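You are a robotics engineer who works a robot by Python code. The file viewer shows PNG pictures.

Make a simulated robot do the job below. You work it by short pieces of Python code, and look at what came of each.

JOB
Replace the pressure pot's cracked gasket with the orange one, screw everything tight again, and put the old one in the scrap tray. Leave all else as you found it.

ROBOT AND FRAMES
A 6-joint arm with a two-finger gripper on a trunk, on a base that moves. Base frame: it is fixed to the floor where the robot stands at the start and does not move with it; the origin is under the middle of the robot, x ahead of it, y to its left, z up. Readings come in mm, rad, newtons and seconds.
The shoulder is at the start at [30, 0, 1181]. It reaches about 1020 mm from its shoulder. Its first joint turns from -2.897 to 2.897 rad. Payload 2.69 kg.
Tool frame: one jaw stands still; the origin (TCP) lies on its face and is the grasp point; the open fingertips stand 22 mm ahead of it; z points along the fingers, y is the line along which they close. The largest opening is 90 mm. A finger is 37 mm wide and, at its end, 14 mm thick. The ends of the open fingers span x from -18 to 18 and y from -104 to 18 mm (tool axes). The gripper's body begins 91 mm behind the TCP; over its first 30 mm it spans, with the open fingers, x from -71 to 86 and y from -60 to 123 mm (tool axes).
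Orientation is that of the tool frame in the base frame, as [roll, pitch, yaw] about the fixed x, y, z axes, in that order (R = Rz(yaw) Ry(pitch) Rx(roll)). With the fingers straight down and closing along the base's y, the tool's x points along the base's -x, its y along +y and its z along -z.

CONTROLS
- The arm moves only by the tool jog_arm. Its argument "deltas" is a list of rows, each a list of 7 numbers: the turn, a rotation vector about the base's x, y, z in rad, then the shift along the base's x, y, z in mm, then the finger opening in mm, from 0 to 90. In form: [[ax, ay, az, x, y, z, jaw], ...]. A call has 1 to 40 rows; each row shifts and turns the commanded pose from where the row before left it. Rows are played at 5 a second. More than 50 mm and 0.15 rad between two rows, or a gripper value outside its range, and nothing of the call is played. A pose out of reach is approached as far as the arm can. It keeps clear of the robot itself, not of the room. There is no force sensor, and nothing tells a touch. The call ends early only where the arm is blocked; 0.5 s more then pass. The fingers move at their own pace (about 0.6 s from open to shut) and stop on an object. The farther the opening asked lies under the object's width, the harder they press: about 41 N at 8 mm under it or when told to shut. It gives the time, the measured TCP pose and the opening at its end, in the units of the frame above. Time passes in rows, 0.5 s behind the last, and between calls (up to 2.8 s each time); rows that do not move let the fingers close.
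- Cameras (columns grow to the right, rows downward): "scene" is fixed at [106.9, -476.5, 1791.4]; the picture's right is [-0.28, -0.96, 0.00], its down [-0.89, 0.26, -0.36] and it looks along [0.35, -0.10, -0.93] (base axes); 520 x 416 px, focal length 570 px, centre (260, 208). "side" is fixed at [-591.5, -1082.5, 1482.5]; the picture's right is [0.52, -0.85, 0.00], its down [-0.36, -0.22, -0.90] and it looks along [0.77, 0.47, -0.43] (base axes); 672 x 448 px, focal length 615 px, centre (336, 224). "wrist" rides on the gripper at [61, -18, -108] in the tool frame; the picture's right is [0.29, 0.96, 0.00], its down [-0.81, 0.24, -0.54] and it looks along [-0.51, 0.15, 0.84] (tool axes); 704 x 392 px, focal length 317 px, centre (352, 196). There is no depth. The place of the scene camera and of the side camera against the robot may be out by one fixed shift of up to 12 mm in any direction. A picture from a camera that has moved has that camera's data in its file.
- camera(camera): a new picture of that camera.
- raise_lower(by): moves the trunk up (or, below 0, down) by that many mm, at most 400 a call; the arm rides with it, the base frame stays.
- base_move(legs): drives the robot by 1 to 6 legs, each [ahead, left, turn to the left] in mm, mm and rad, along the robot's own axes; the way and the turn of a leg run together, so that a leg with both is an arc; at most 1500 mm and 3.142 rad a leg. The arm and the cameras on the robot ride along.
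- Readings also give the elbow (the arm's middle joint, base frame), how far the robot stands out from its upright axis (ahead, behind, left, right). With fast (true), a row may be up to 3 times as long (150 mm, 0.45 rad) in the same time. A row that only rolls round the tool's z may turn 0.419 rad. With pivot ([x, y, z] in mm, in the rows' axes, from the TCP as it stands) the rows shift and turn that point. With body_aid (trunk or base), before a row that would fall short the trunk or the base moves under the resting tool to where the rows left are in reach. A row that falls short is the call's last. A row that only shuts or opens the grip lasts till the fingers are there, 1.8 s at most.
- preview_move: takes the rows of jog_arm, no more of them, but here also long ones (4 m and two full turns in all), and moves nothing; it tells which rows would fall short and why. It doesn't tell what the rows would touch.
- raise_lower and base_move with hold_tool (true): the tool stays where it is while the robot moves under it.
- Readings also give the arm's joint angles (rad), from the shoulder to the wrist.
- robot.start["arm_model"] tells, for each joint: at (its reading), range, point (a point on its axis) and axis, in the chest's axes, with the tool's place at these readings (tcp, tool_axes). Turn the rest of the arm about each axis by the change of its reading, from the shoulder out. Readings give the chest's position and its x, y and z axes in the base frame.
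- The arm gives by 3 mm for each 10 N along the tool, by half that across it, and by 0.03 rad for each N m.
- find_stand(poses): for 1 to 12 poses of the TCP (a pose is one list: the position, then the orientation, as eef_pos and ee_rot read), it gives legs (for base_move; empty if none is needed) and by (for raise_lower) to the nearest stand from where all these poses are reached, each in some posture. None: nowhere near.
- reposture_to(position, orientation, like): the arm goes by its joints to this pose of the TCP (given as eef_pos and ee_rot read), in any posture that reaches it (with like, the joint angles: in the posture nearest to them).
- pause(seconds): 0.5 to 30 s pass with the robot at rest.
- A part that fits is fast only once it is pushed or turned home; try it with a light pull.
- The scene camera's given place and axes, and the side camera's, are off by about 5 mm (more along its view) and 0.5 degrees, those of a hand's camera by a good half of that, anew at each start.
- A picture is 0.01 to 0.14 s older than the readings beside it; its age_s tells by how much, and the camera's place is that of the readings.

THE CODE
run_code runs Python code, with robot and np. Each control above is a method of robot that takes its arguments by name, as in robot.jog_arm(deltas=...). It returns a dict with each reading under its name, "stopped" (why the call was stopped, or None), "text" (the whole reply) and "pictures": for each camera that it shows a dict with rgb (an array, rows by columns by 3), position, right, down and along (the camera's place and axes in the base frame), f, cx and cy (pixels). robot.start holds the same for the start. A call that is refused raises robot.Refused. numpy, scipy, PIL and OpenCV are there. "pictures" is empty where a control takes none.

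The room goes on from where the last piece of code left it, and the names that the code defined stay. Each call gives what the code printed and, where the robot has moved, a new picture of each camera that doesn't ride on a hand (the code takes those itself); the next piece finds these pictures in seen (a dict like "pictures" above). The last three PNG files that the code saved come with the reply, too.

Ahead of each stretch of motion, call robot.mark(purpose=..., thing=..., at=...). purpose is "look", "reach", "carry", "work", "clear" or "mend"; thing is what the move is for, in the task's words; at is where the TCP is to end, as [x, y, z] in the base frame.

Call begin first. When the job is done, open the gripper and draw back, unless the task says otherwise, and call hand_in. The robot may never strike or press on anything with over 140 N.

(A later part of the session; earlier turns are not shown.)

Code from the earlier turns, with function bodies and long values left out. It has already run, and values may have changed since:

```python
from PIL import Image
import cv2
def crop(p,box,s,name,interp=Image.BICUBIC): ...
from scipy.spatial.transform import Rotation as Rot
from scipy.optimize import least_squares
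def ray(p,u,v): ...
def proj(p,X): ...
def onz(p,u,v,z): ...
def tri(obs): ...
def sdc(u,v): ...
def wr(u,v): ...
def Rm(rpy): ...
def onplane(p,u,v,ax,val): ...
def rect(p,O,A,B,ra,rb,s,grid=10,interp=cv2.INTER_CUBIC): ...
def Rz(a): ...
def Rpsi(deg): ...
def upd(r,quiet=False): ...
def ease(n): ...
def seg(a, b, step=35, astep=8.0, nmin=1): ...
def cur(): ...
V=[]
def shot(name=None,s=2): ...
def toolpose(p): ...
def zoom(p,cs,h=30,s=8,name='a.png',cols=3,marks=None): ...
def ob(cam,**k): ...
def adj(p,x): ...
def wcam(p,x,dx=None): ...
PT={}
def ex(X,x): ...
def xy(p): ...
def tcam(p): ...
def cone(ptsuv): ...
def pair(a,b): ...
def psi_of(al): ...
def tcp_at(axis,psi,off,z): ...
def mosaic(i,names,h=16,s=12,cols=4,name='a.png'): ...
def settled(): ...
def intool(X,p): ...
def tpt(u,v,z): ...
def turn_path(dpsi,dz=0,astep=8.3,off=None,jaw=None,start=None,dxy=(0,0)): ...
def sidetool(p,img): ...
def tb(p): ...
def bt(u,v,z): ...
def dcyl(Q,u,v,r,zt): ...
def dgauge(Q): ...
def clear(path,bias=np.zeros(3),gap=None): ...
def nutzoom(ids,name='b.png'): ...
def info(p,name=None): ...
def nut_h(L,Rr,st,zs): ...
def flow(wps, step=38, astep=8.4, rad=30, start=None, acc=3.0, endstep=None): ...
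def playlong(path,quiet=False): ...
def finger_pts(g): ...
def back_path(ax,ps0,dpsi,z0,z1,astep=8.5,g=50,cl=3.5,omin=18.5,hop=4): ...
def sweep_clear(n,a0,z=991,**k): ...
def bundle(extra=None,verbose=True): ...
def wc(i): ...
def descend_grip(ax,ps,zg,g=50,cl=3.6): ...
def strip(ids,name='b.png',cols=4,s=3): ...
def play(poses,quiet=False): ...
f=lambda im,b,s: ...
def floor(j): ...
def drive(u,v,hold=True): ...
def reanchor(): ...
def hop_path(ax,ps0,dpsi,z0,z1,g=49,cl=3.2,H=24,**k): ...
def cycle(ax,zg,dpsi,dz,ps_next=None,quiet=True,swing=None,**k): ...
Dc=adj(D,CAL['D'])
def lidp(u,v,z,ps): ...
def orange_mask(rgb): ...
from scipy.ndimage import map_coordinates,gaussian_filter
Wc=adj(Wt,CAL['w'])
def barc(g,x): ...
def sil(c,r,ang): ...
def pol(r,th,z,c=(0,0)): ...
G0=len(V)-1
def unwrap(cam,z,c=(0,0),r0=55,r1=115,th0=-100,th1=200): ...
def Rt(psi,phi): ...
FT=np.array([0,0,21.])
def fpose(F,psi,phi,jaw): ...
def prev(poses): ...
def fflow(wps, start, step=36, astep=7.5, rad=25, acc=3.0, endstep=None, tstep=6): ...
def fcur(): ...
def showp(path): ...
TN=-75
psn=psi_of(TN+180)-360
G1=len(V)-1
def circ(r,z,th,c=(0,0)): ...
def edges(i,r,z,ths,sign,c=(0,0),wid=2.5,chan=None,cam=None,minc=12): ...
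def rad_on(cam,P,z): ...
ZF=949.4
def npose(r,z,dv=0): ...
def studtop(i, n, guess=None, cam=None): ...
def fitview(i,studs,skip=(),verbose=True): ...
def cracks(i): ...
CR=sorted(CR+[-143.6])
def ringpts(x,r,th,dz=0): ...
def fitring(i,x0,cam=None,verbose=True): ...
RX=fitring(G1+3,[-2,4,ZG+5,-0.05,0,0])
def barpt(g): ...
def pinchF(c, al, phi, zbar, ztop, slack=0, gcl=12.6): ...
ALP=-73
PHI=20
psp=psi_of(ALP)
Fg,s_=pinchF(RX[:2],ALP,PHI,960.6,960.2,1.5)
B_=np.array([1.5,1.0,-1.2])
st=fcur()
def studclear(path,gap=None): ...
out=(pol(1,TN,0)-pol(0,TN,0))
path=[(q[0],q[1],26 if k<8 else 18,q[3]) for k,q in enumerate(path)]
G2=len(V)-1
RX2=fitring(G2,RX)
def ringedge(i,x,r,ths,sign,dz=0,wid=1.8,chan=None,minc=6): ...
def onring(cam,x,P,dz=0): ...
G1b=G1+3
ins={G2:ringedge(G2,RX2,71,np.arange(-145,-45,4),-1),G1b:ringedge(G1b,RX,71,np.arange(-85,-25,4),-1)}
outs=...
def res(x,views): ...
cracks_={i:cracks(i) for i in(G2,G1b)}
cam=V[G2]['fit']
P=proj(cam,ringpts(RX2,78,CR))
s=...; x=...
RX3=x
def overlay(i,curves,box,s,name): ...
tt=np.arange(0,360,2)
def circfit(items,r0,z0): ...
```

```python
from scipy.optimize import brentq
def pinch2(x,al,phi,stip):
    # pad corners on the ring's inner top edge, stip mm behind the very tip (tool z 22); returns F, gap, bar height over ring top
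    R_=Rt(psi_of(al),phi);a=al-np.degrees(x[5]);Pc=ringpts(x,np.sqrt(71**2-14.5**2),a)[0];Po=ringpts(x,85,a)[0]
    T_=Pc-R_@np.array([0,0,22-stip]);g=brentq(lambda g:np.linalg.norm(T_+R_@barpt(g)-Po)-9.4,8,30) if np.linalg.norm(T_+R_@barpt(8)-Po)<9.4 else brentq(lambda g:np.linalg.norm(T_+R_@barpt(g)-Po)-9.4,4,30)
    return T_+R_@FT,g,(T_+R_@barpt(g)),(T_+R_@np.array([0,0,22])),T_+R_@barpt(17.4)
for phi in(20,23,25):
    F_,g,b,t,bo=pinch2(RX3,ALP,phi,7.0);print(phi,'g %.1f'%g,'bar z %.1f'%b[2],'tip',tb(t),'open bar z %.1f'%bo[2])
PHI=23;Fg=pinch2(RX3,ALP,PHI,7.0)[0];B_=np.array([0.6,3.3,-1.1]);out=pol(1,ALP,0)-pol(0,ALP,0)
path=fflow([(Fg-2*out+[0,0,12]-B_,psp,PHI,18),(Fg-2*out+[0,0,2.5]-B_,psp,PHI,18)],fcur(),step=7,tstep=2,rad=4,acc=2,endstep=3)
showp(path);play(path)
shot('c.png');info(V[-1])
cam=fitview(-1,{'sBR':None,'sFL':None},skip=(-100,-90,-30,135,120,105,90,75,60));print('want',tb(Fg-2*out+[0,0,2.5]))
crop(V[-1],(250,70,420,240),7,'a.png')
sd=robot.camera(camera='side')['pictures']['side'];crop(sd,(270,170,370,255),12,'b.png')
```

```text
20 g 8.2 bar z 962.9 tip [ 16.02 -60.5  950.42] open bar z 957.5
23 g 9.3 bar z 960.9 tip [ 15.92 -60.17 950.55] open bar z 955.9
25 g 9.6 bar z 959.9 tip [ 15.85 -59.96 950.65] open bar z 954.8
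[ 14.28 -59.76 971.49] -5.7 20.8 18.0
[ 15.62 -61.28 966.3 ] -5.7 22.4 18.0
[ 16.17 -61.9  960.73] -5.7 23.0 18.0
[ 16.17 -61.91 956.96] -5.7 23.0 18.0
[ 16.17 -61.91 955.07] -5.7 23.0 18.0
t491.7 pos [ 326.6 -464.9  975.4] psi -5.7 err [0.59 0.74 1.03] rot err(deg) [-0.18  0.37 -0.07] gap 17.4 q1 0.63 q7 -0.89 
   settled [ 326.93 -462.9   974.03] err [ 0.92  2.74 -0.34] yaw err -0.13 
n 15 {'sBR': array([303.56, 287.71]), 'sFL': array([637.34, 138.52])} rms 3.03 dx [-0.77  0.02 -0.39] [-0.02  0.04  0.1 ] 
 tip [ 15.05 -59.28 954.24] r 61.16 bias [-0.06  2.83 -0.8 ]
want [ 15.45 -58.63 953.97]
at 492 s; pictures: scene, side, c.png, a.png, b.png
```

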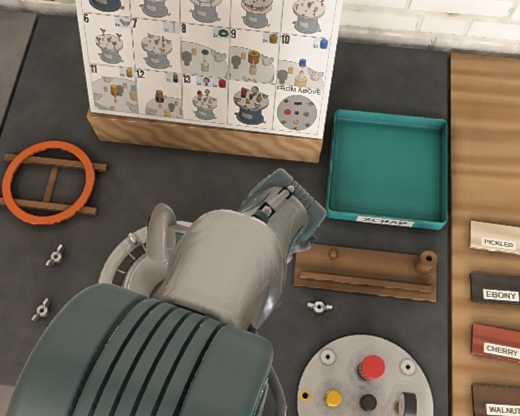

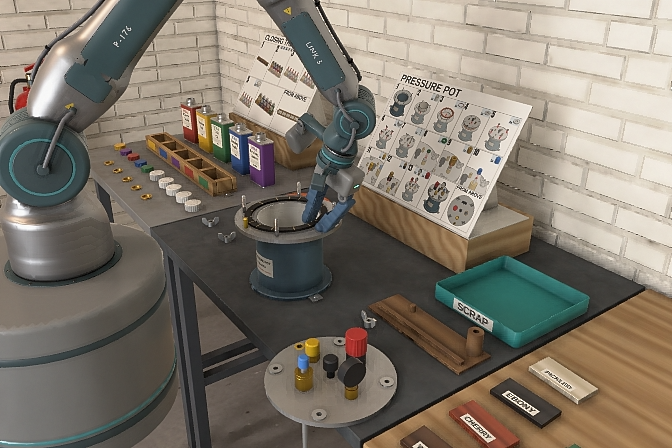

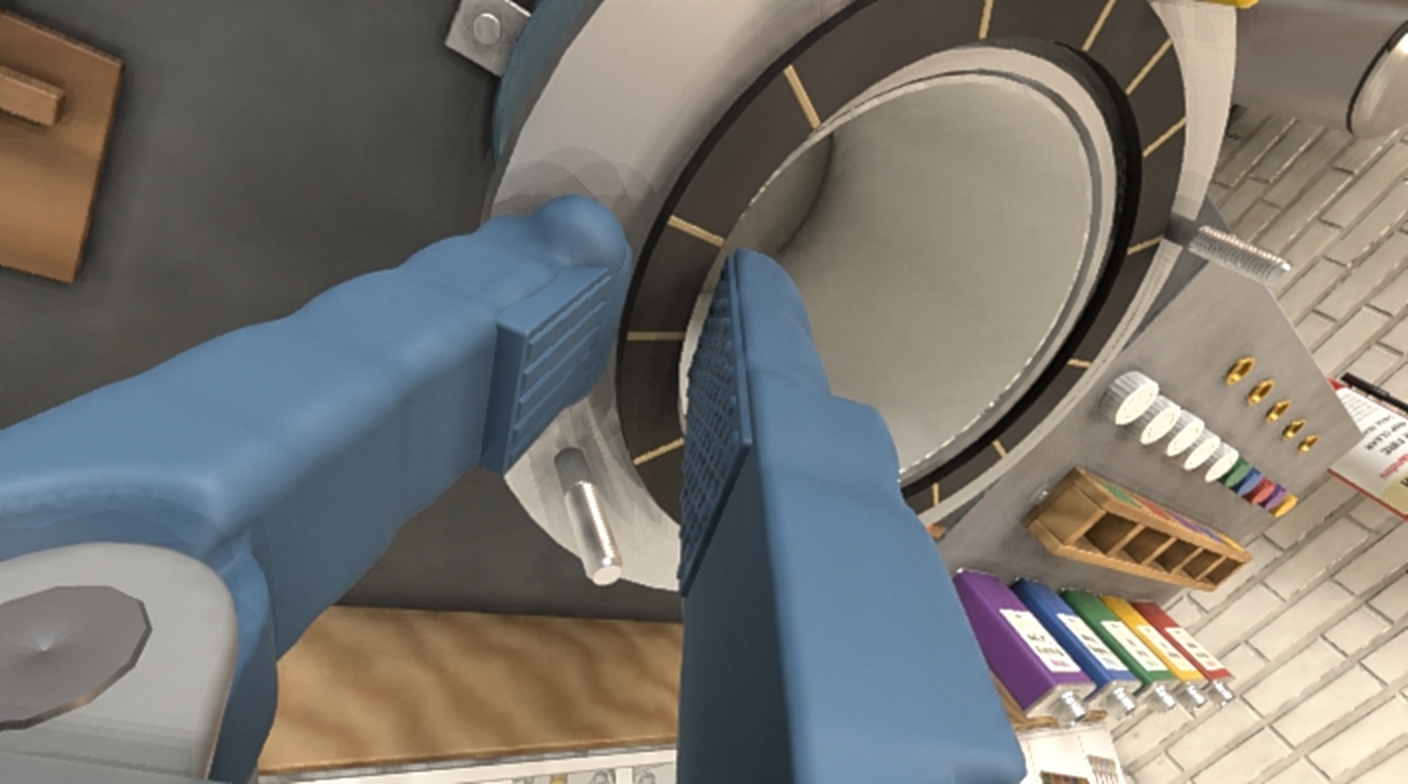

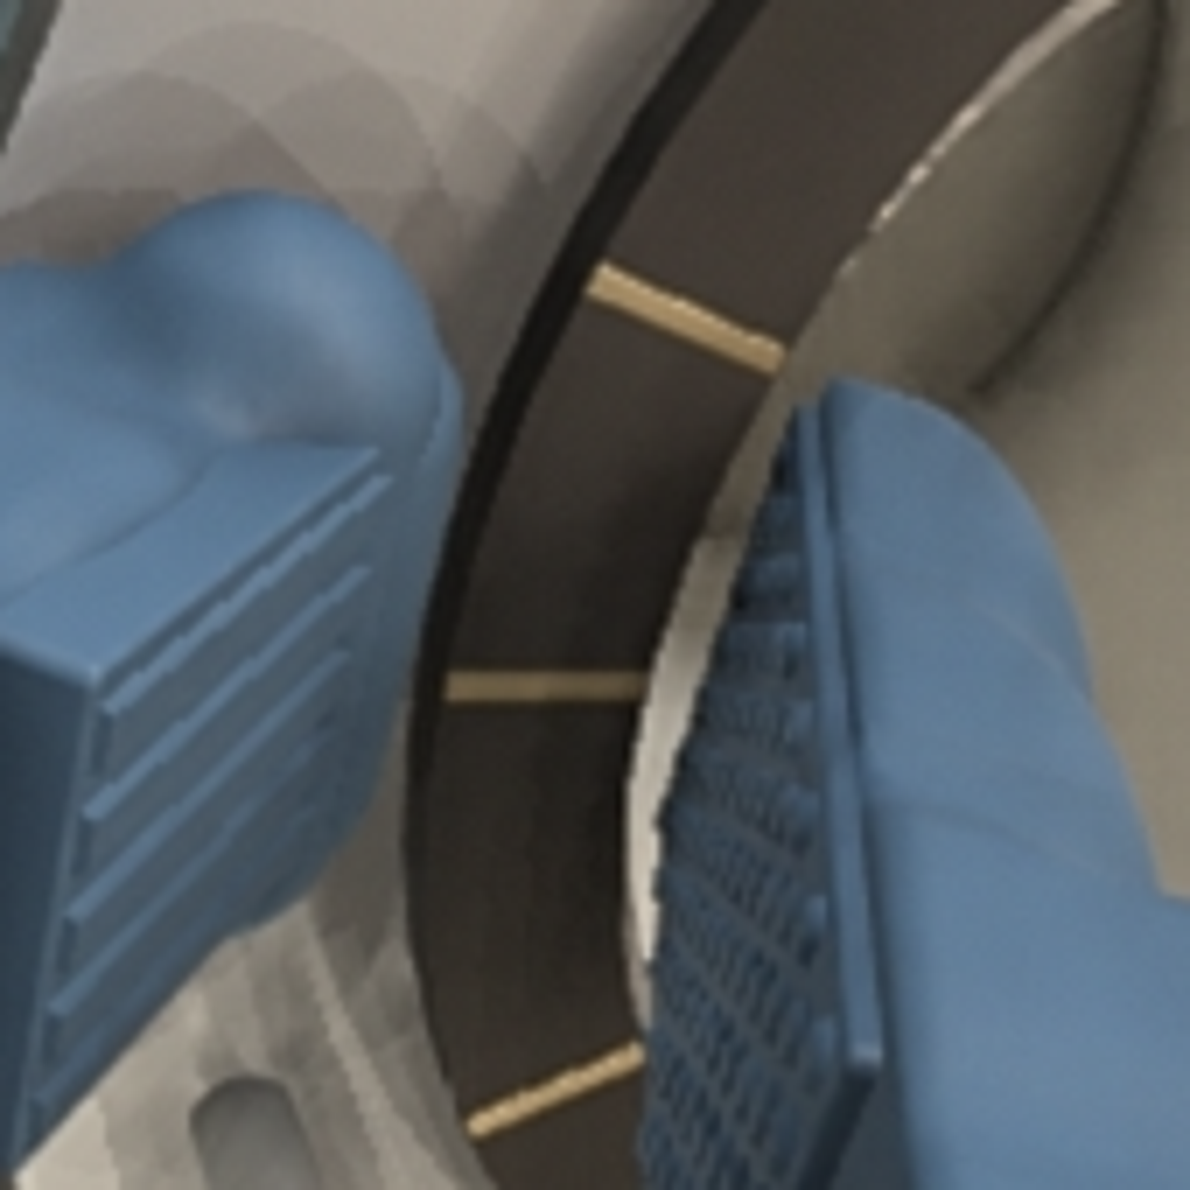

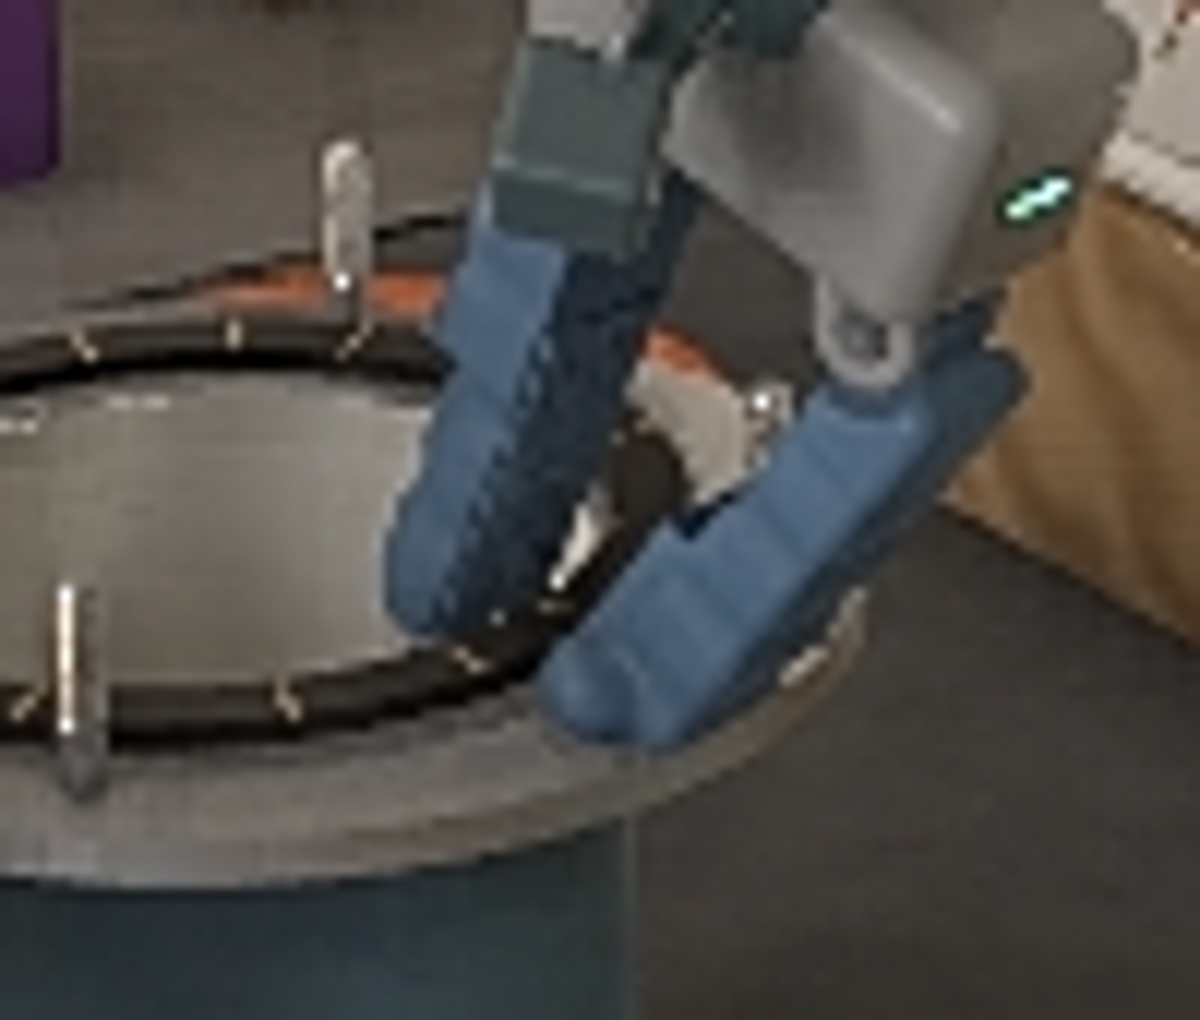

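```python
F0=fcur()[0]
play([fpose(F0+[0,0,-1.5],psp,PHI,18),fpose(F0+[0,0,-2.8]+0.5*out,psp,PHI,18),fpose(F0+[0,0,-2.8]+1.2*out,psp,PHI,2),fpose(F0+[0,0,-2.8]+1.2*out,psp,PHI,2),fpose(F0+[0,0,-2.8]+1.2*out,psp,PHI,2)])
shot('c.png');info(V[-1])
cam=fitview(-1,{'sBR':None},skip=(-100,-90,-30,135,120,105,90,75,60))
Image.fromarray(np.hstack([f(V[-2]['rgb'],(270,70,400,240),7),f(V[-1]['rgb'],(270,70,400,240),7)])).save('a.png')
sd=robot.camera(camera='side')['pictures']['side'];crop(sd,(270,170,370,255),12,'b.png')
```

```text
t493.2 pos [ 325.4 -464.4  971.4] psi -5.7 err [-0.51  2.44 -0.17] rot err(deg) [-0.18  0.37 -0.07] gap 1.1 q1 0.63 q7 -0.89 
   settled [ 325.86 -464.2   971.69] err [-0.06  2.64  0.12] yaw err -0.01 
n 17 {'sBR': array([307.79, 292.25])} rms 2.30 dx [ 0.05  0.24 -0.49] [-0.03  0.03  0.01] 
 tip [ 15.37 -60.44 951.81] r 62.36 bias [-0.12  2.84 -0.43]
at 493 s; pictures: scene, side, c.png, a.png, b.png
```

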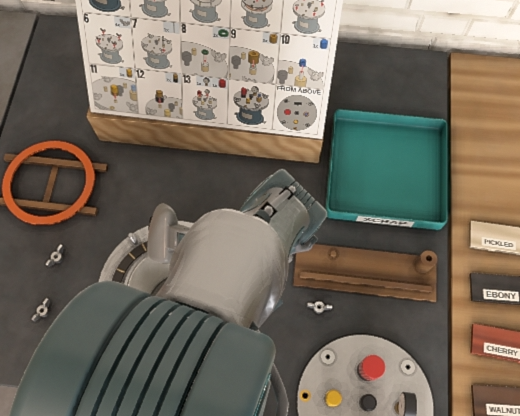

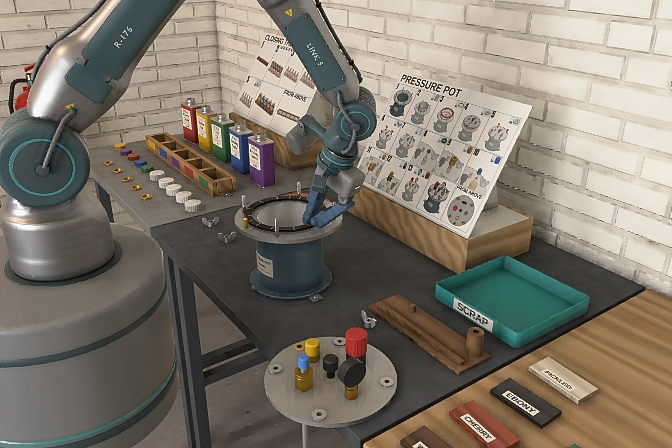

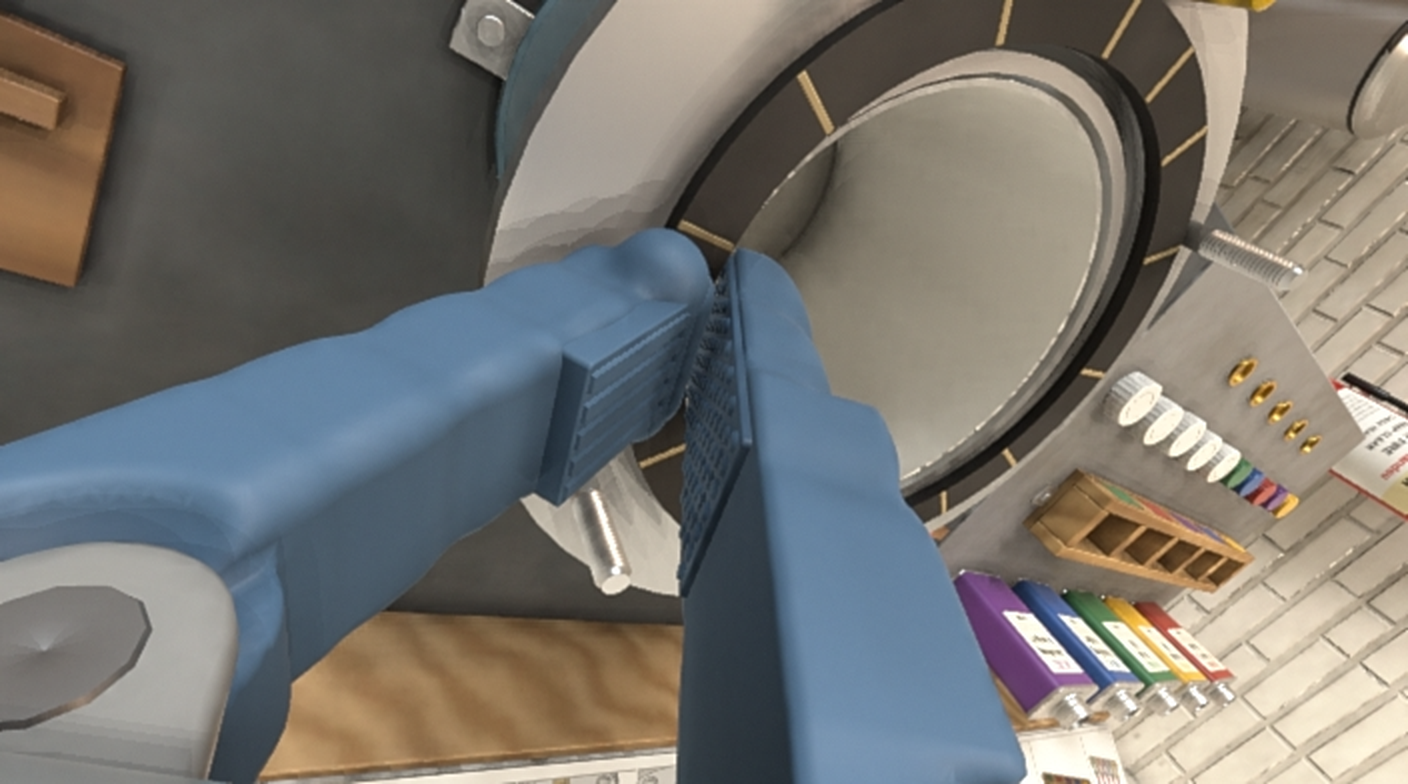

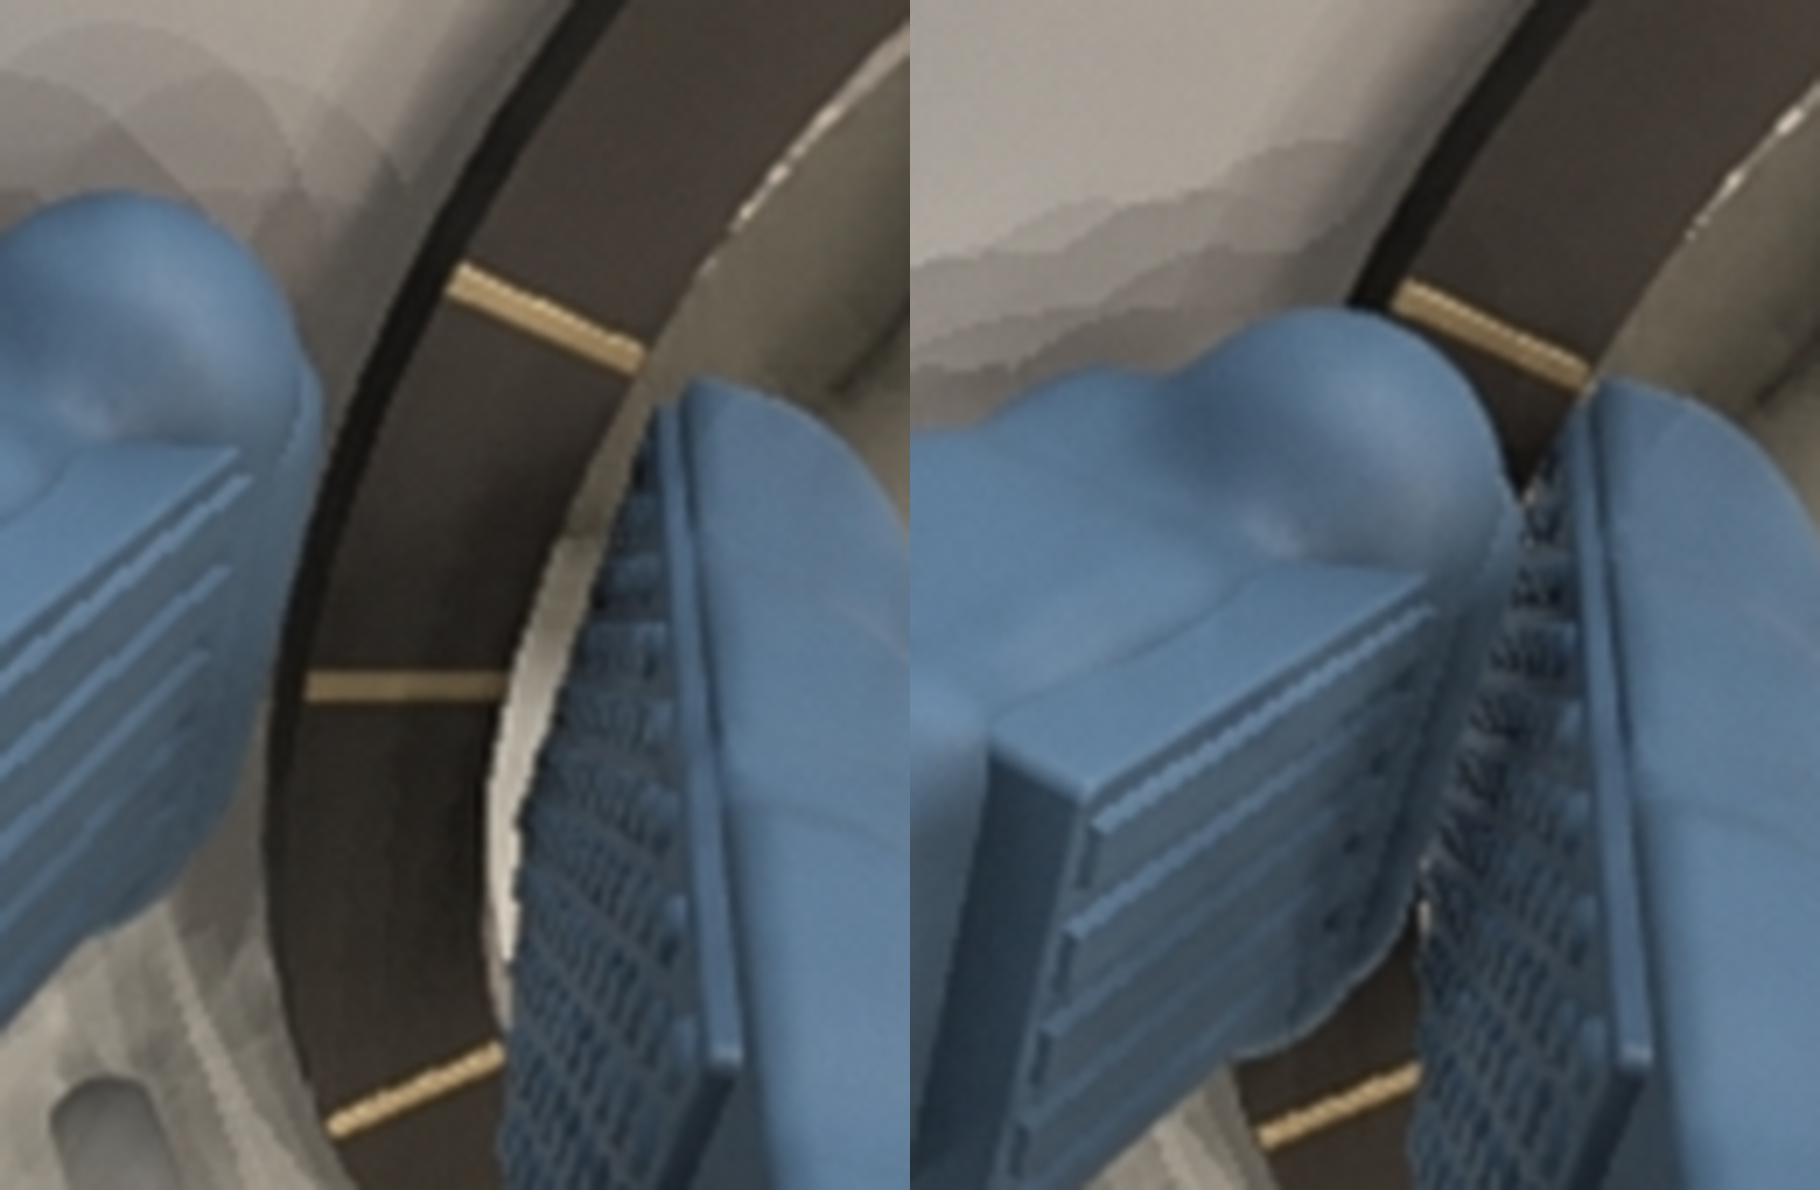

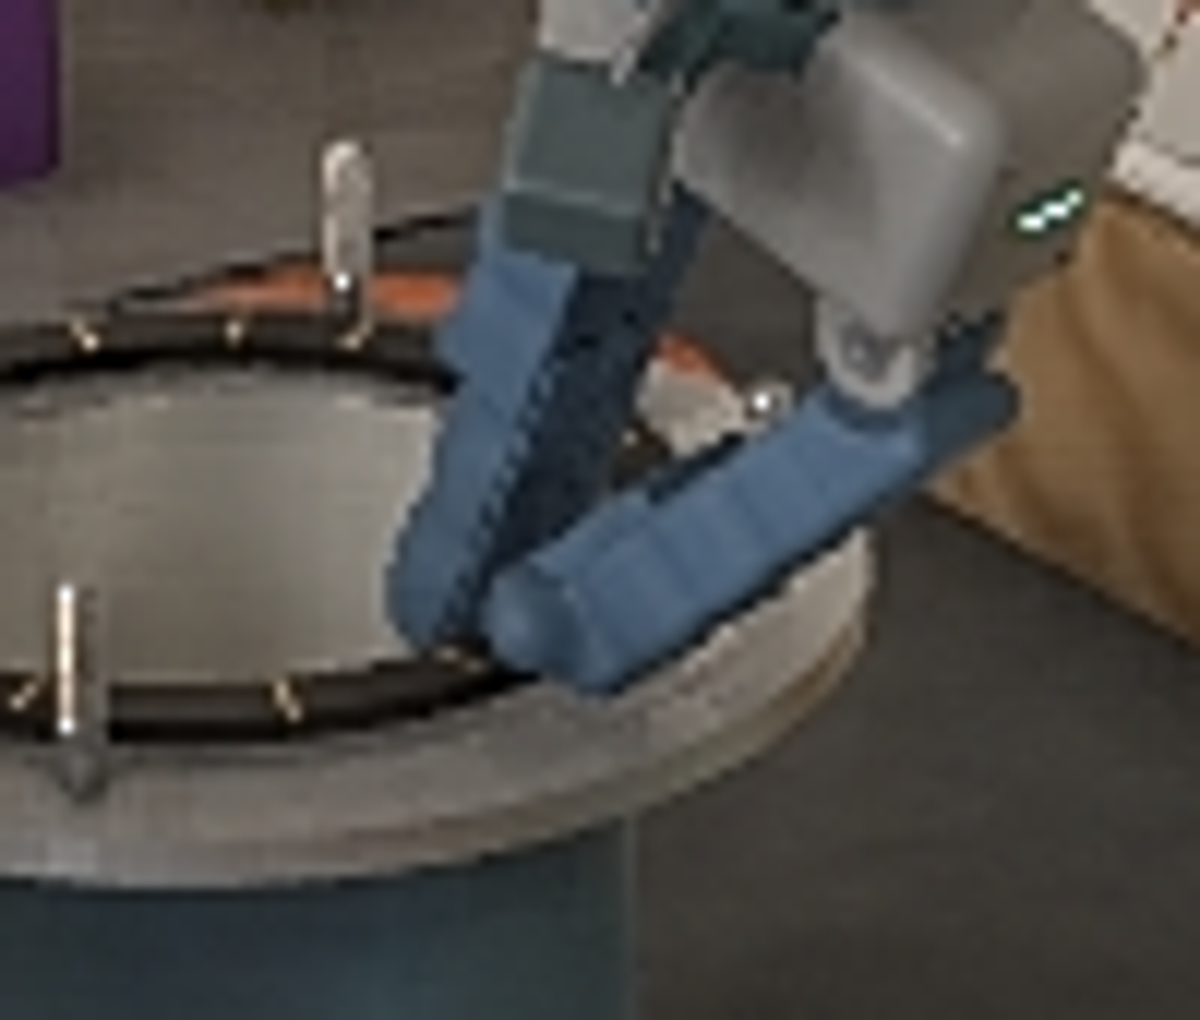

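```python
G3=len(V)-2;G4=len(V)-1;SD4=sd
def sphfit(i,c2,r_px=27,a0=-130,a1=-5):
    im=V[i]['rgb'].astype(float);E=[]
    for a in np.radians(np.arange(a0,a1,6)):
        n=np.array([np.cos(a),np.sin(a)]);t=np.arange(r_px-9,r_px+9,0.1);Q=np.array(c2)+t[:,None]*n
        ch=np.stack([map_coordinates(im[...,k],[Q[:,1]-.5,Q[:,0]-.5],order=1,mode='nearest') for k in range(3)],1)
        E.append(Q[np.argmin(np.gradient(gaussian_filter(ch[:,2]-ch[:,0],4)))])
    D_=np.array([ray(Wc,*e)[1]/np.linalg.norm(ray(Wc,*e)[1]) for e in E])
    d0=ray(Wc,*c2)[1];d0=d0/np.linalg.norm(d0)
    s=least_squares(lambda x:np.arccos(D_@(x[:3]/np.linalg.norm(x[:3])))-x[3],np.r_[d0,0.075],loss='soft_l1',f_scale=0.001)
    d=s.x[:3]/np.linalg.norm(s.x[:3]);return d,s.x[3],np.sqrt((s.fun**2).mean())
for i,c2 in((G4,(331,139)),(G3,(290,124)),(G1,(266,116)),(95,(248,111)),(82,(230,106))):
    d,a,e=sphfit(i,c2);print(i,V[i]['gap'],'ang %.4f rms %.4f'%(a,e),[ (np.round(Wc['position']+d*r/np.sin(a),1)) for r in(9,9.5,10)],proj(Wc,Wc['position']+d*100))
Dn=dict(Dc);Dn['rgb']=SD4['rgb'];Tt,Rt_=V[G4]['Tt'],V[G4]['Rt']
Image.fromarray(rect(Dn,Tt+Rt_@[13,0,0],Rt_[:,1],Rt_[:,2],(-75,40),(-100,40),9)).save('a.png');print(Rt_.T@(Dc['position']-Tt))
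def ringfit(i,x,tin,tout):
    cam=V[i]['fit'];P=proj(cam,ringpts(x,78,CR));cracks_[i]=[c for c in cracks(i) if np.linalg.norm(P-c[0],axis=1).min()<7]
    for it in range(3):
        ins[i]=ringedge(i,x,71,tin,-1);outs[i]=ringedge(i,x,85,tout,1)
        s=least_squares(res,x,args=([i],),loss='soft_l1');x=s.x
    print(x[:3],np.degrees(x[3:]),'rms %.2f'%np.sqrt((s.fun**2).mean()),len(ins[i]),len(outs[i]))
    for a in(-75,130):
        o=tb(ringpts(x,85,a)[0]);n=tb(ringpts(x,71,a)[0]);print('  ',a,'outer r %.1f z %.1f  inner r %.1f z %.1f'%(np.hypot(*o[:2]),o[2],np.hypot(*n[:2]),n[2]))
    return x
tin=np.arange(-160,-30,3);tout=list(range(-50,-12,3))+list(range(55,125,3))+list(range(142,180,3))
ringfit(G3,RX3,tin,tout);RX4=ringfit(G4,RX3,tin,tout)
```

```text
103 1.1 ang 0.0766 rms 0.0006 [array([ 13. , -13.1,  -0.1]), array([ 10.6, -12.8,   5.9]), array([  8.1, -12.6,  11.9])] [329.98 139.42]
102 17.4 ang 0.0762 rms 0.0004 [array([ 14.1, -28.9,   0.6]), array([ 11.6, -29.6,   6.7]), array([  9.2, -30.2,  12.7])] [287.92 123.95]
97 26.8 ang 0.0733 rms 0.0004 [array([ 13.4, -37.8,   4. ]), array([ 10.9, -38.9,  10.3]), array([  8.4, -40. ,  16.6])] [265.14 115.63]
95 33.2 ang 0.0577 rms 0.0079 [array([  6.7, -50.8,  35.2]), array([  3.9, -52.6,  43.2]), array([  1.1, -54.5,  51.2])] [250.33  99.2 ]
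82 40.5 ang 0.0743 rms 0.0006 [array([ 14.7, -49.4,   0.1]), array([ 12.3, -51.2,   6.2]), array([  9.9, -53. ,  12.2])] [229.26 106.01]
[ 852.86 -451.66 -740.85]
[ -3.86   3.48 956.27] [-0.9  -1.02  2.89] rms 1.04 36 45
   -75 outer r 80.5 z 958.0  inner r 66.5 z 957.7
   130 outer r 90.2 z 954.3  inner r 76.2 z 954.6
[ -3.66   3.75 957.07] [ 0.21 -0.06  2.61] rms 1.01 23 45
   -75 outer r 80.4 z 956.8  inner r 66.4 z 956.8
   130 outer r 90.2 z 957.2  inner r 76.2 z 957.2
at 493 s; pictures: a.png
```

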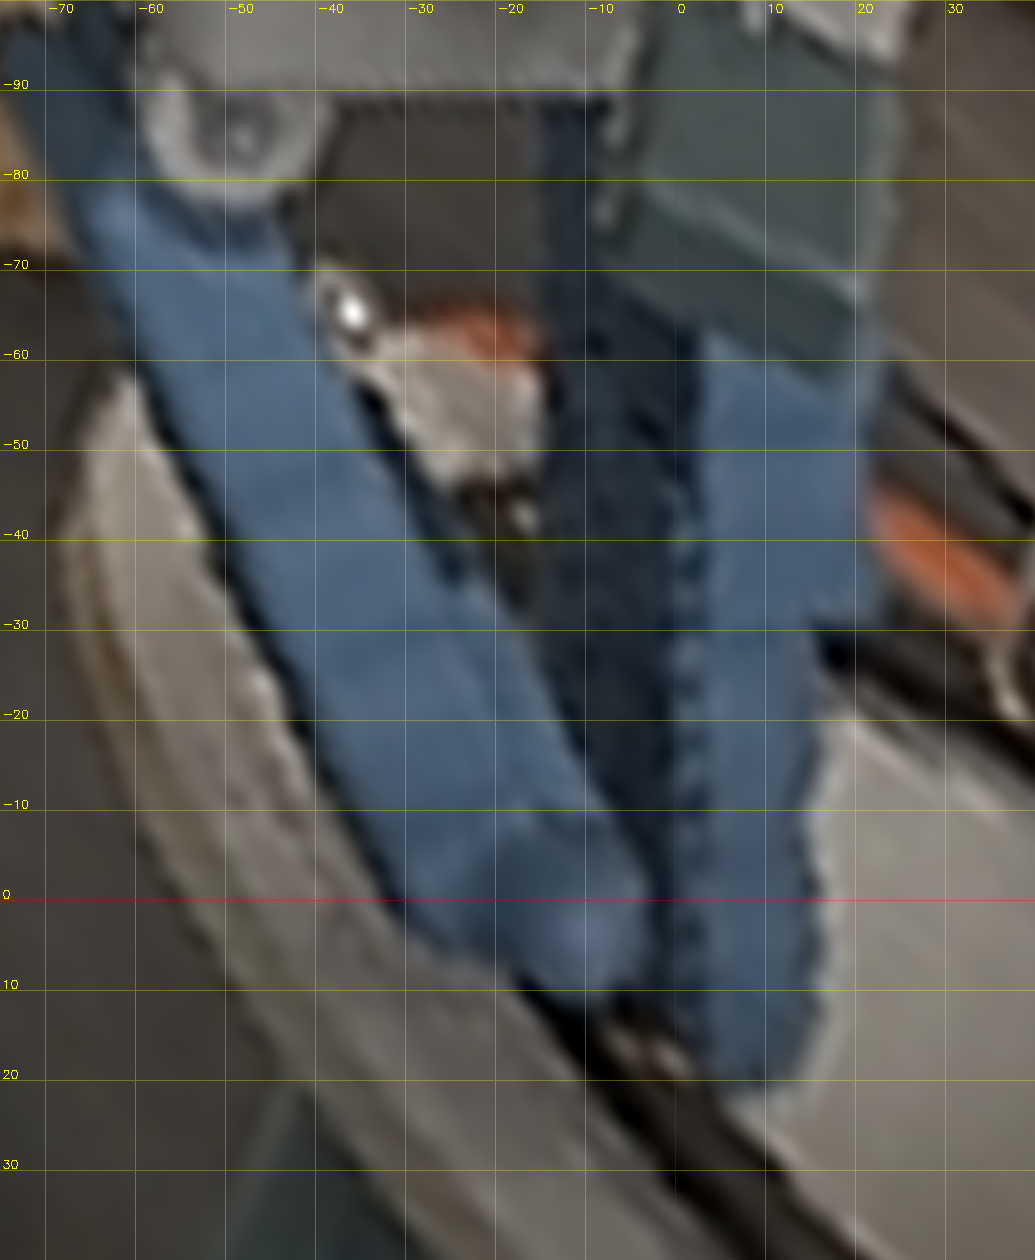

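```python
def barpt(g):
    y=-(g+11.6);return np.array([0,y,-86.5+np.sqrt(92.0**2-(y+48)**2)])
print([barpt(g) for g in(1.1,9,12,17.4,26.8,40.5)])
def bF(Bc,psi,phi,g): return np.asarray(Bc)+Rt(psi,phi)@(FT-barpt(g))
tang=pol(1,ALP+90,0)-pol(0,ALP+90,0)
Po=ringpts(RX4,85,ALP-np.degrees(RX4[5]))[0];print(tb(Po))
B_=np.array([0,2.9,-0.9]);PHI=15
Bc=Po+out*(9+1.5)+tang*1.5;Bc[2]=ZF+9-0.3
robot.mark(purpose='mend',thing='cracked gasket',at=[float(x) for x in fpose(bF(Bc,psp,PHI,17.4),psp,PHI,18)[0]])
F0=fcur()[0];F1=bF(Bc,psp,PHI,17.4)-B_
path=[fpose(F0-out*1.5+[0,0,1.5],psp,23,18),fpose(F0-out*2.8+[0,0,1.5],psp,21,18),fpose(F1-out*1.2+[0,0,3.0],psp,18,18),fpose(F1-out*0.4+[0,0,1.3],psp,16,18),fpose(F1,psp,PHI,18)]
for q in path:
    T_=q[0]+B_;b=tb(T_+q[3]@barpt(17.4));cs=[tb(T_+q[3]@np.array([x,y,z])) for x,y in((14.5,-0.5),(-14.5,-0.5),(17.5,1.3),(-17.5,1.3)) for z in np.arange(10,22.1,1)]
    print('bar r %.1f z %.1f'%(np.hypot(*b[:2]),b[2]),'tip z %.1f'%min(c[2] for c in cs),'max r under 950.5: %.1f'%max([np.hypot(*c[:2]) for c in cs if c[2]<950.5]+[0]),'under 953: %.1f'%max([np.hypot(*c[:2]) for c in cs if c[2]<953]+[0]))
```

```text
[array([  0.  , -12.7 ,  -1.54]), array([  0.  , -20.6 ,   1.33]), array([  0.  , -23.6 ,   2.21]), array([  0.  , -29.  ,   3.52]), array([  0. , -38.4,   5. ]), array([  0.  , -52.1 ,   5.41])]
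[ 21.19 -77.54 956.8 ]
bar r 94.3 z 957.6 tip z 951.7 max r under 950.5: 0.0 under 953: 63.6
bar r 92.8 z 958.8 tip z 951.7 max r under 950.5: 0.0 under 953: 62.4
bar r 90.1 z 959.4 tip z 950.6 max r under 950.5: 0.0 under 953: 59.9
bar r 90.6 z 958.8 tip z 948.9 max r under 950.5: 60.4 under 953: 61.2
bar r 90.9 z 958.1 tip z 947.6 max r under 950.5: 61.0 under 953: 61.8
at 493 s; pictures: none, as the robot has not moved
```

```python
path[0]=fpose(F0-out*1.5+[0,0,2.2],psp,23,18);path[1]=fpose(F0-out*2.8+[0,0,2.0],psp,21,18)
play(path)
shot('c.png');info(V[-1]);G5=len(V)-1
def barinfo(i):
    b=tb(V[i]['Tt']+V[i]['Rt']@barpt(V[i]['gap']));print('bar',b,'r %.1f'%np.hypot(*b[:2]))
cam=fitview(G5,{'sBR':None,'sFL':None},skip=(-100,-90,-30,135,120,105,90,75,60));barinfo(G5)
RX5=ringfit(G5,RX3,tin,tout)
crop(V[-1],(250,70,420,240),7,'a.png')
sd=robot.camera(camera='side')['pictures']['side'];crop(sd,(270,170,370,255),12,'b.png')
```

```text
t494.5 pos [ 329.8 -458.7  971.1] psi -5.7 err [1.29 1.74 1.23] rot err(deg) [-0.13 -0.1  -0.35] gap 17.2 q1 0.56 q7 -0.76 
   settled [ 328.29 -456.89  969.44] err [-0.22  3.55 -0.43] yaw err -0.30 
n 18 {'sBR': array([286.27, 288.16]), 'sFL': array([697.47, 157.41])} rms 4.30 dx [-0.64 -0.22  1.26] [0.06 0.04 0.02] 
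 tip [ 15.18 -55.9  950.42] r 57.93 bias [-0.86  3.46  0.83]
bar [ 24.45 -86.91 959.88] r 90.3
[ -2.22   6.01 956.17] [ -1.04  -1.16 -53.75] rms 1.64 41 43
   -75 outer r 81.9 z 957.3  inner r 67.9 z 957.1
   130 outer r 90.4 z 954.3  inner r 76.4 z 954.6
at 494 s; pictures: scene, side, c.png, a.png, b.png
```

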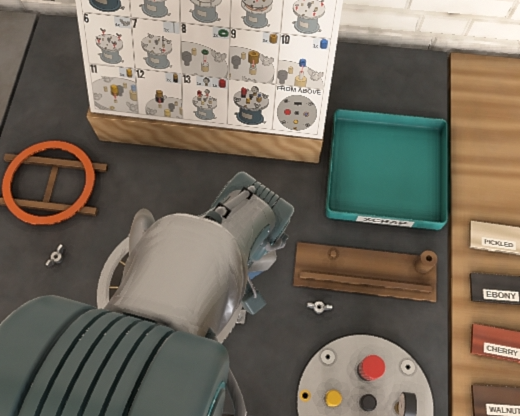

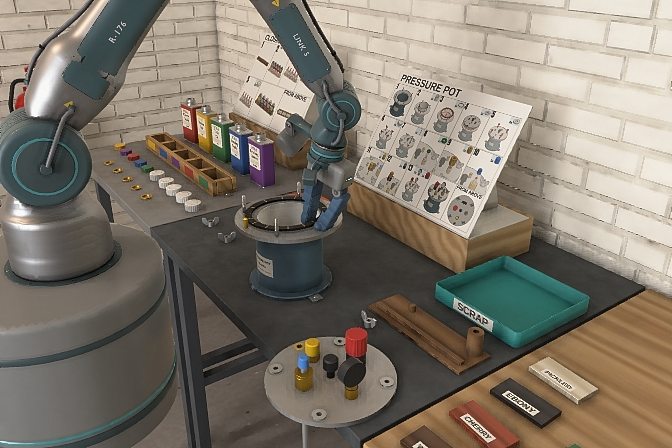

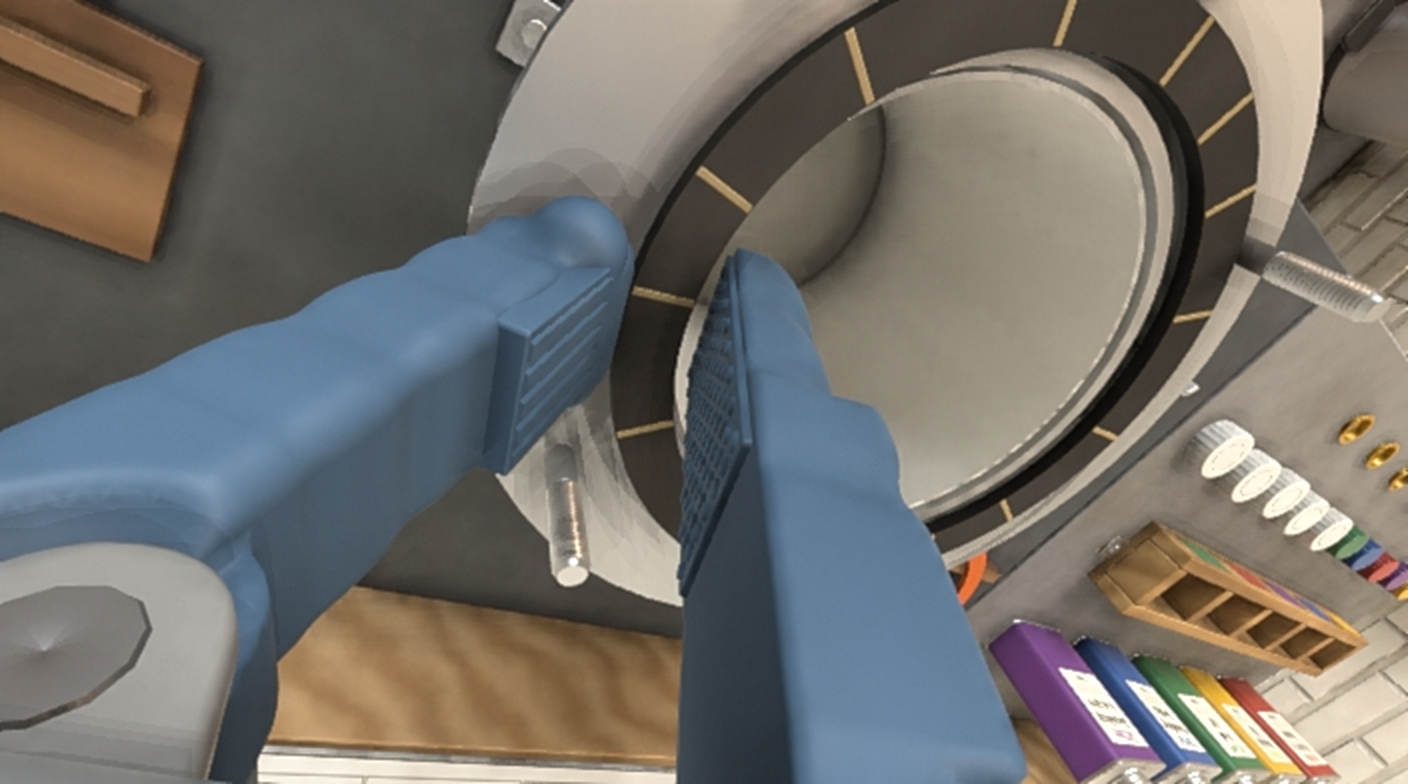

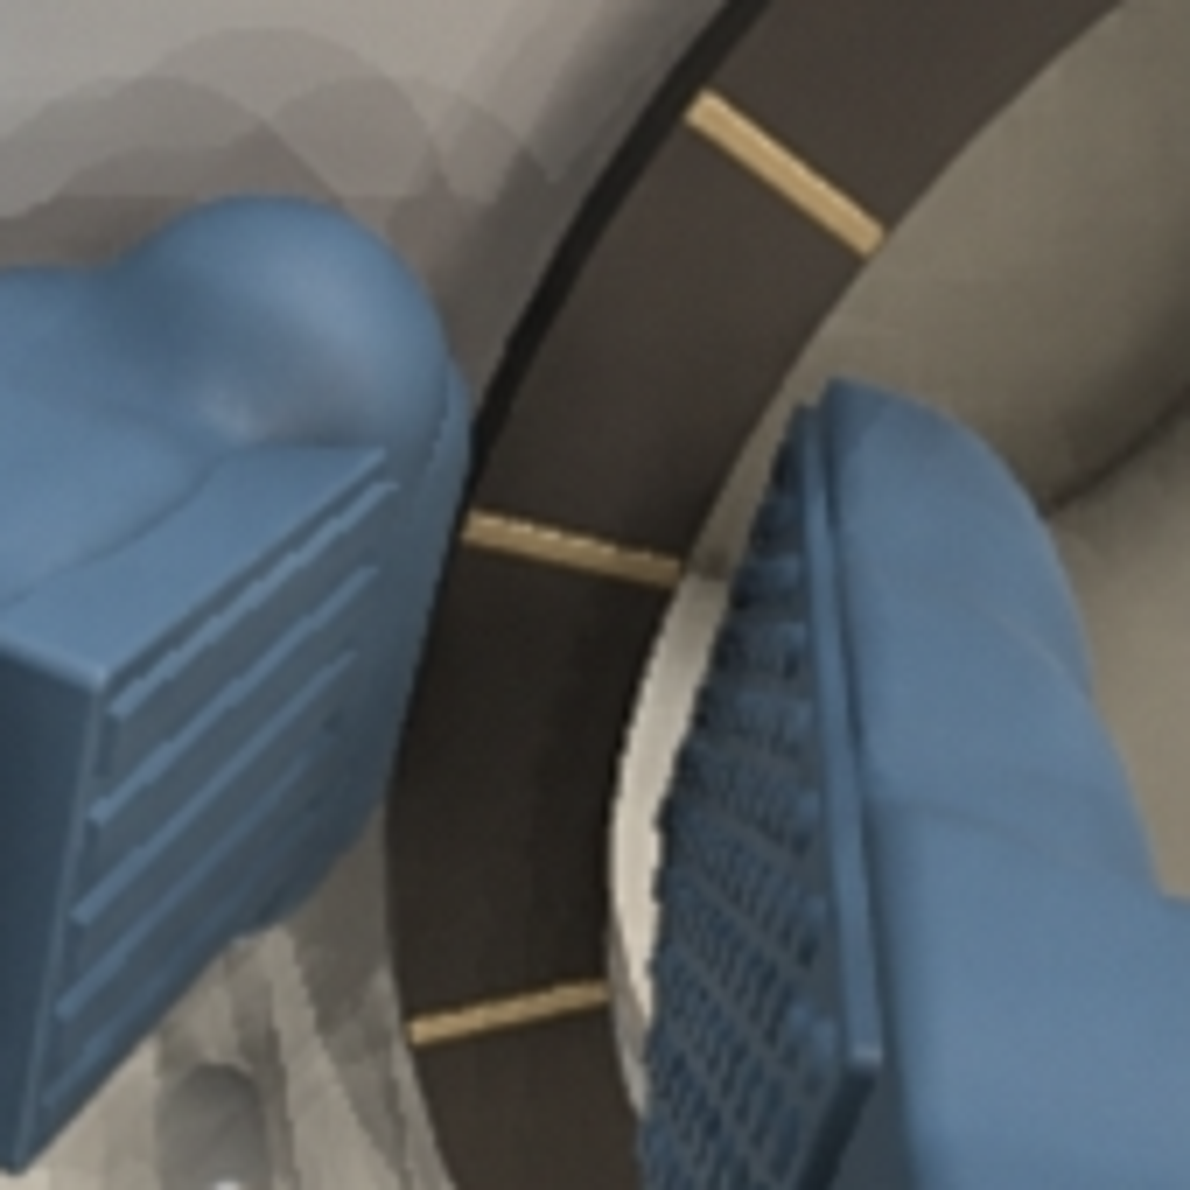

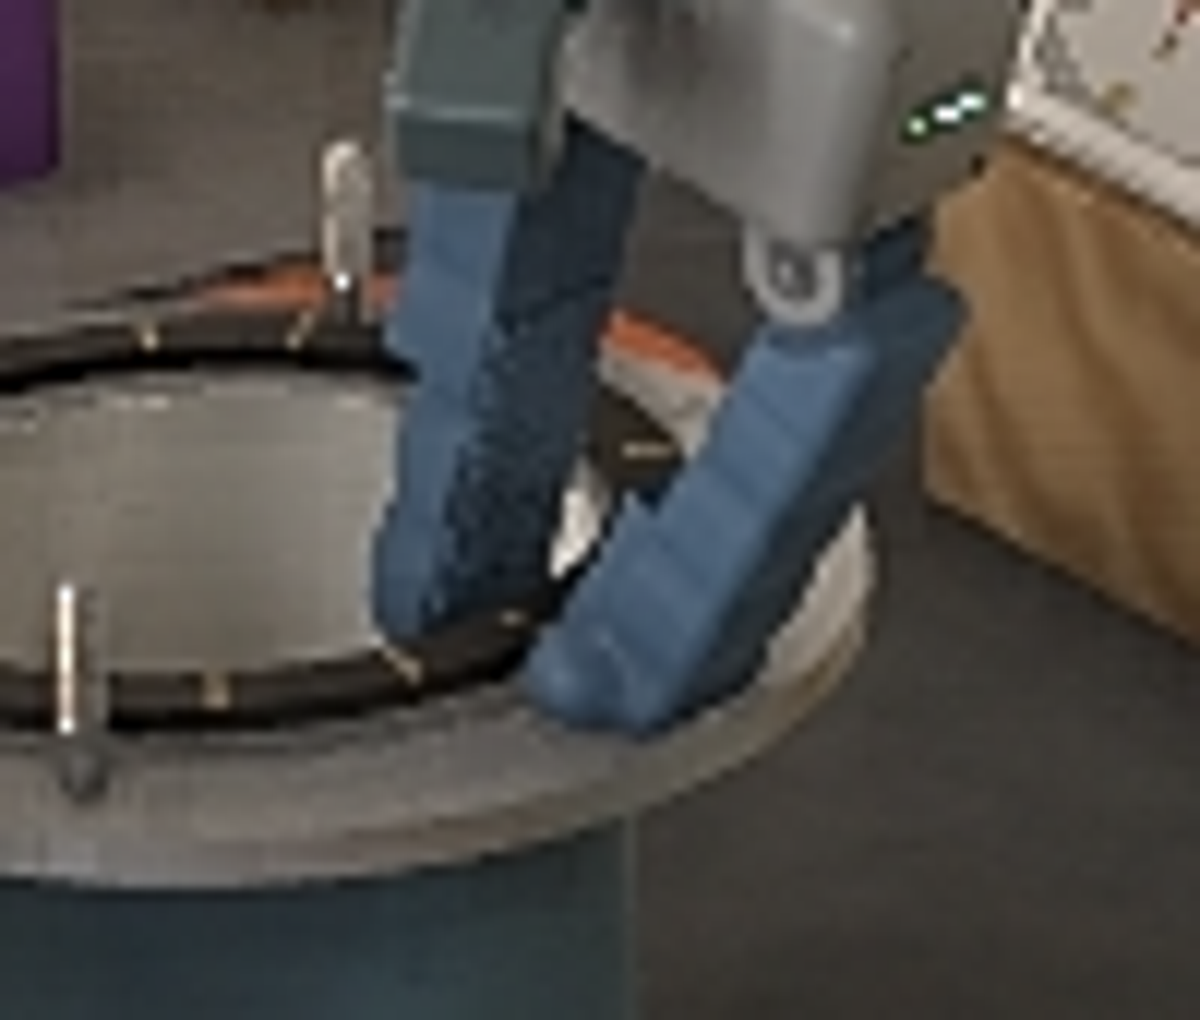

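```python
def fitview2(i,studs,fl_th,lipin_th=(),lipout_th=(),verbose=True):
    cam0=wc(i);pts={n:studtop(i,n,g) for n,g in studs.items()};dx=np.zeros(6)
    for it in range(2):
        cam1=adj(cam0,dx);w_=2.5 if it==0 else 1.2
        Es=[(edges(i,109.9,ZF,fl_th,-1,wid=w_,cam=cam1),109.9,ZF),(edges(i,65.8,952.3,lipin_th,1,wid=min(w_,1.8),cam=cam1),65.8,952.3),(edges(i,70,952.3,lipout_th,-1,wid=min(w_,1.8),cam=cam1),70,952.3)]
        def rs(x):
            cam=adj(cam0,x);o=[]
            for P,r,z in Es:
                if len(P): o+=list((np.linalg.norm(rad_on(cam,P,z),axis=1)-r)/0.25)
            for n,p in pts.items(): o+=list((proj(cam,PT[n])-p)/0.4)
            return np.array(o+list(x/np.r_[[0.9]*3,[0.002]*3]))
        s=least_squares(rs,dx,loss='cauchy');dx=s.x
    T,R=toolpose(V[i]);Rr=Rot.from_rotvec(dx[3:]).as_matrix()
    Tt=cam0['position']+dx[:3]+Rr@(T-cam0['position']);Rt_=Rr@R;Ft=Tt+Rt_@FT
    V[i]['fit']=adj(cam0,dx);V[i]['Tt']=Tt;V[i]['Rt']=Rt_
    if verbose: print('n',[len(e[0]) for e in Es],pts,'med %.2f'%np.median(np.abs(s.fun)),'dx',dx[:3],np.degrees(dx[3:]),'\n tip',tb(Ft),'r %.2f'%np.hypot(*tb(Ft)[:2]),'bias',Ft-fcur()[0])
    return V[i]['fit']
FLT=list(range(-24,0,3))+list(range(60,125,4))+list(range(142,180,3))
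LI=list(range(70,220,4));LO=list(range(70,190,4))
for i in(G3,G4,G5):
    fitview2(i,{'sBR':None},FLT,LI,LO);barinfo(i)
RX5=ringfit(G5,np.array([-2.2,6,956.2,-0.018,-0.02,np.radians(-8)]),tin,tout)
x=RX5;overlay(G5,[(ringpts(x,71,tt),(255,0,0)),(ringpts(x,85,tt),(255,0,0)),(circ(65.8,952.3,tt),(0,255,0)),(circ(109.9,ZF,tt),(0,255,0))],(220,0,700,320),4,'a.png')
```

```text
n [32, 35, 30] {'sBR': array([303.56, 287.71])} med 0.52 dx [-0.51 -0.03 -0.26] [-0.06  0.16  0.07] 
 tip [ 15.16 -59.4  954.2 ] r 61.31 bias [-2.23  0.23  4.61]
bar [ 24.94 -91.47 959.  ] r 94.8
n [26, 29, 27] {'sBR': array([307.79, 292.25])} med 0.46 dx [ 0.54  0.41 -0.42] [-0.06  0.17 -0.01] 
 tip [ 15.55 -60.26 951.69] r 62.23 bias [-2.2  -0.71  2.11]
bar [ 21.61 -79.83 967.49] r 82.7
n [31, 38, 30] {'sBR': array([286.27, 288.16])} med 0.33 dx [ 0.18 -0.81  0.8 ] [0.29 0.14 0.03] 
 tip [ 15.78 -55.74 950.03] r 57.93 bias [-0.25  3.37  0.44]
bar [ 25.08 -86.77 959.36] r 90.3
[ -1.82   6.01 956.27] [-1.33 -0.53 -5.71] rms 1.16 37 48
   -75 outer r 78.8 z 958.4  inner r 64.8 z 958.0
   130 outer r 91.0 z 954.2  inner r 77.0 z 954.6
at 494 s; pictures: a.png
```

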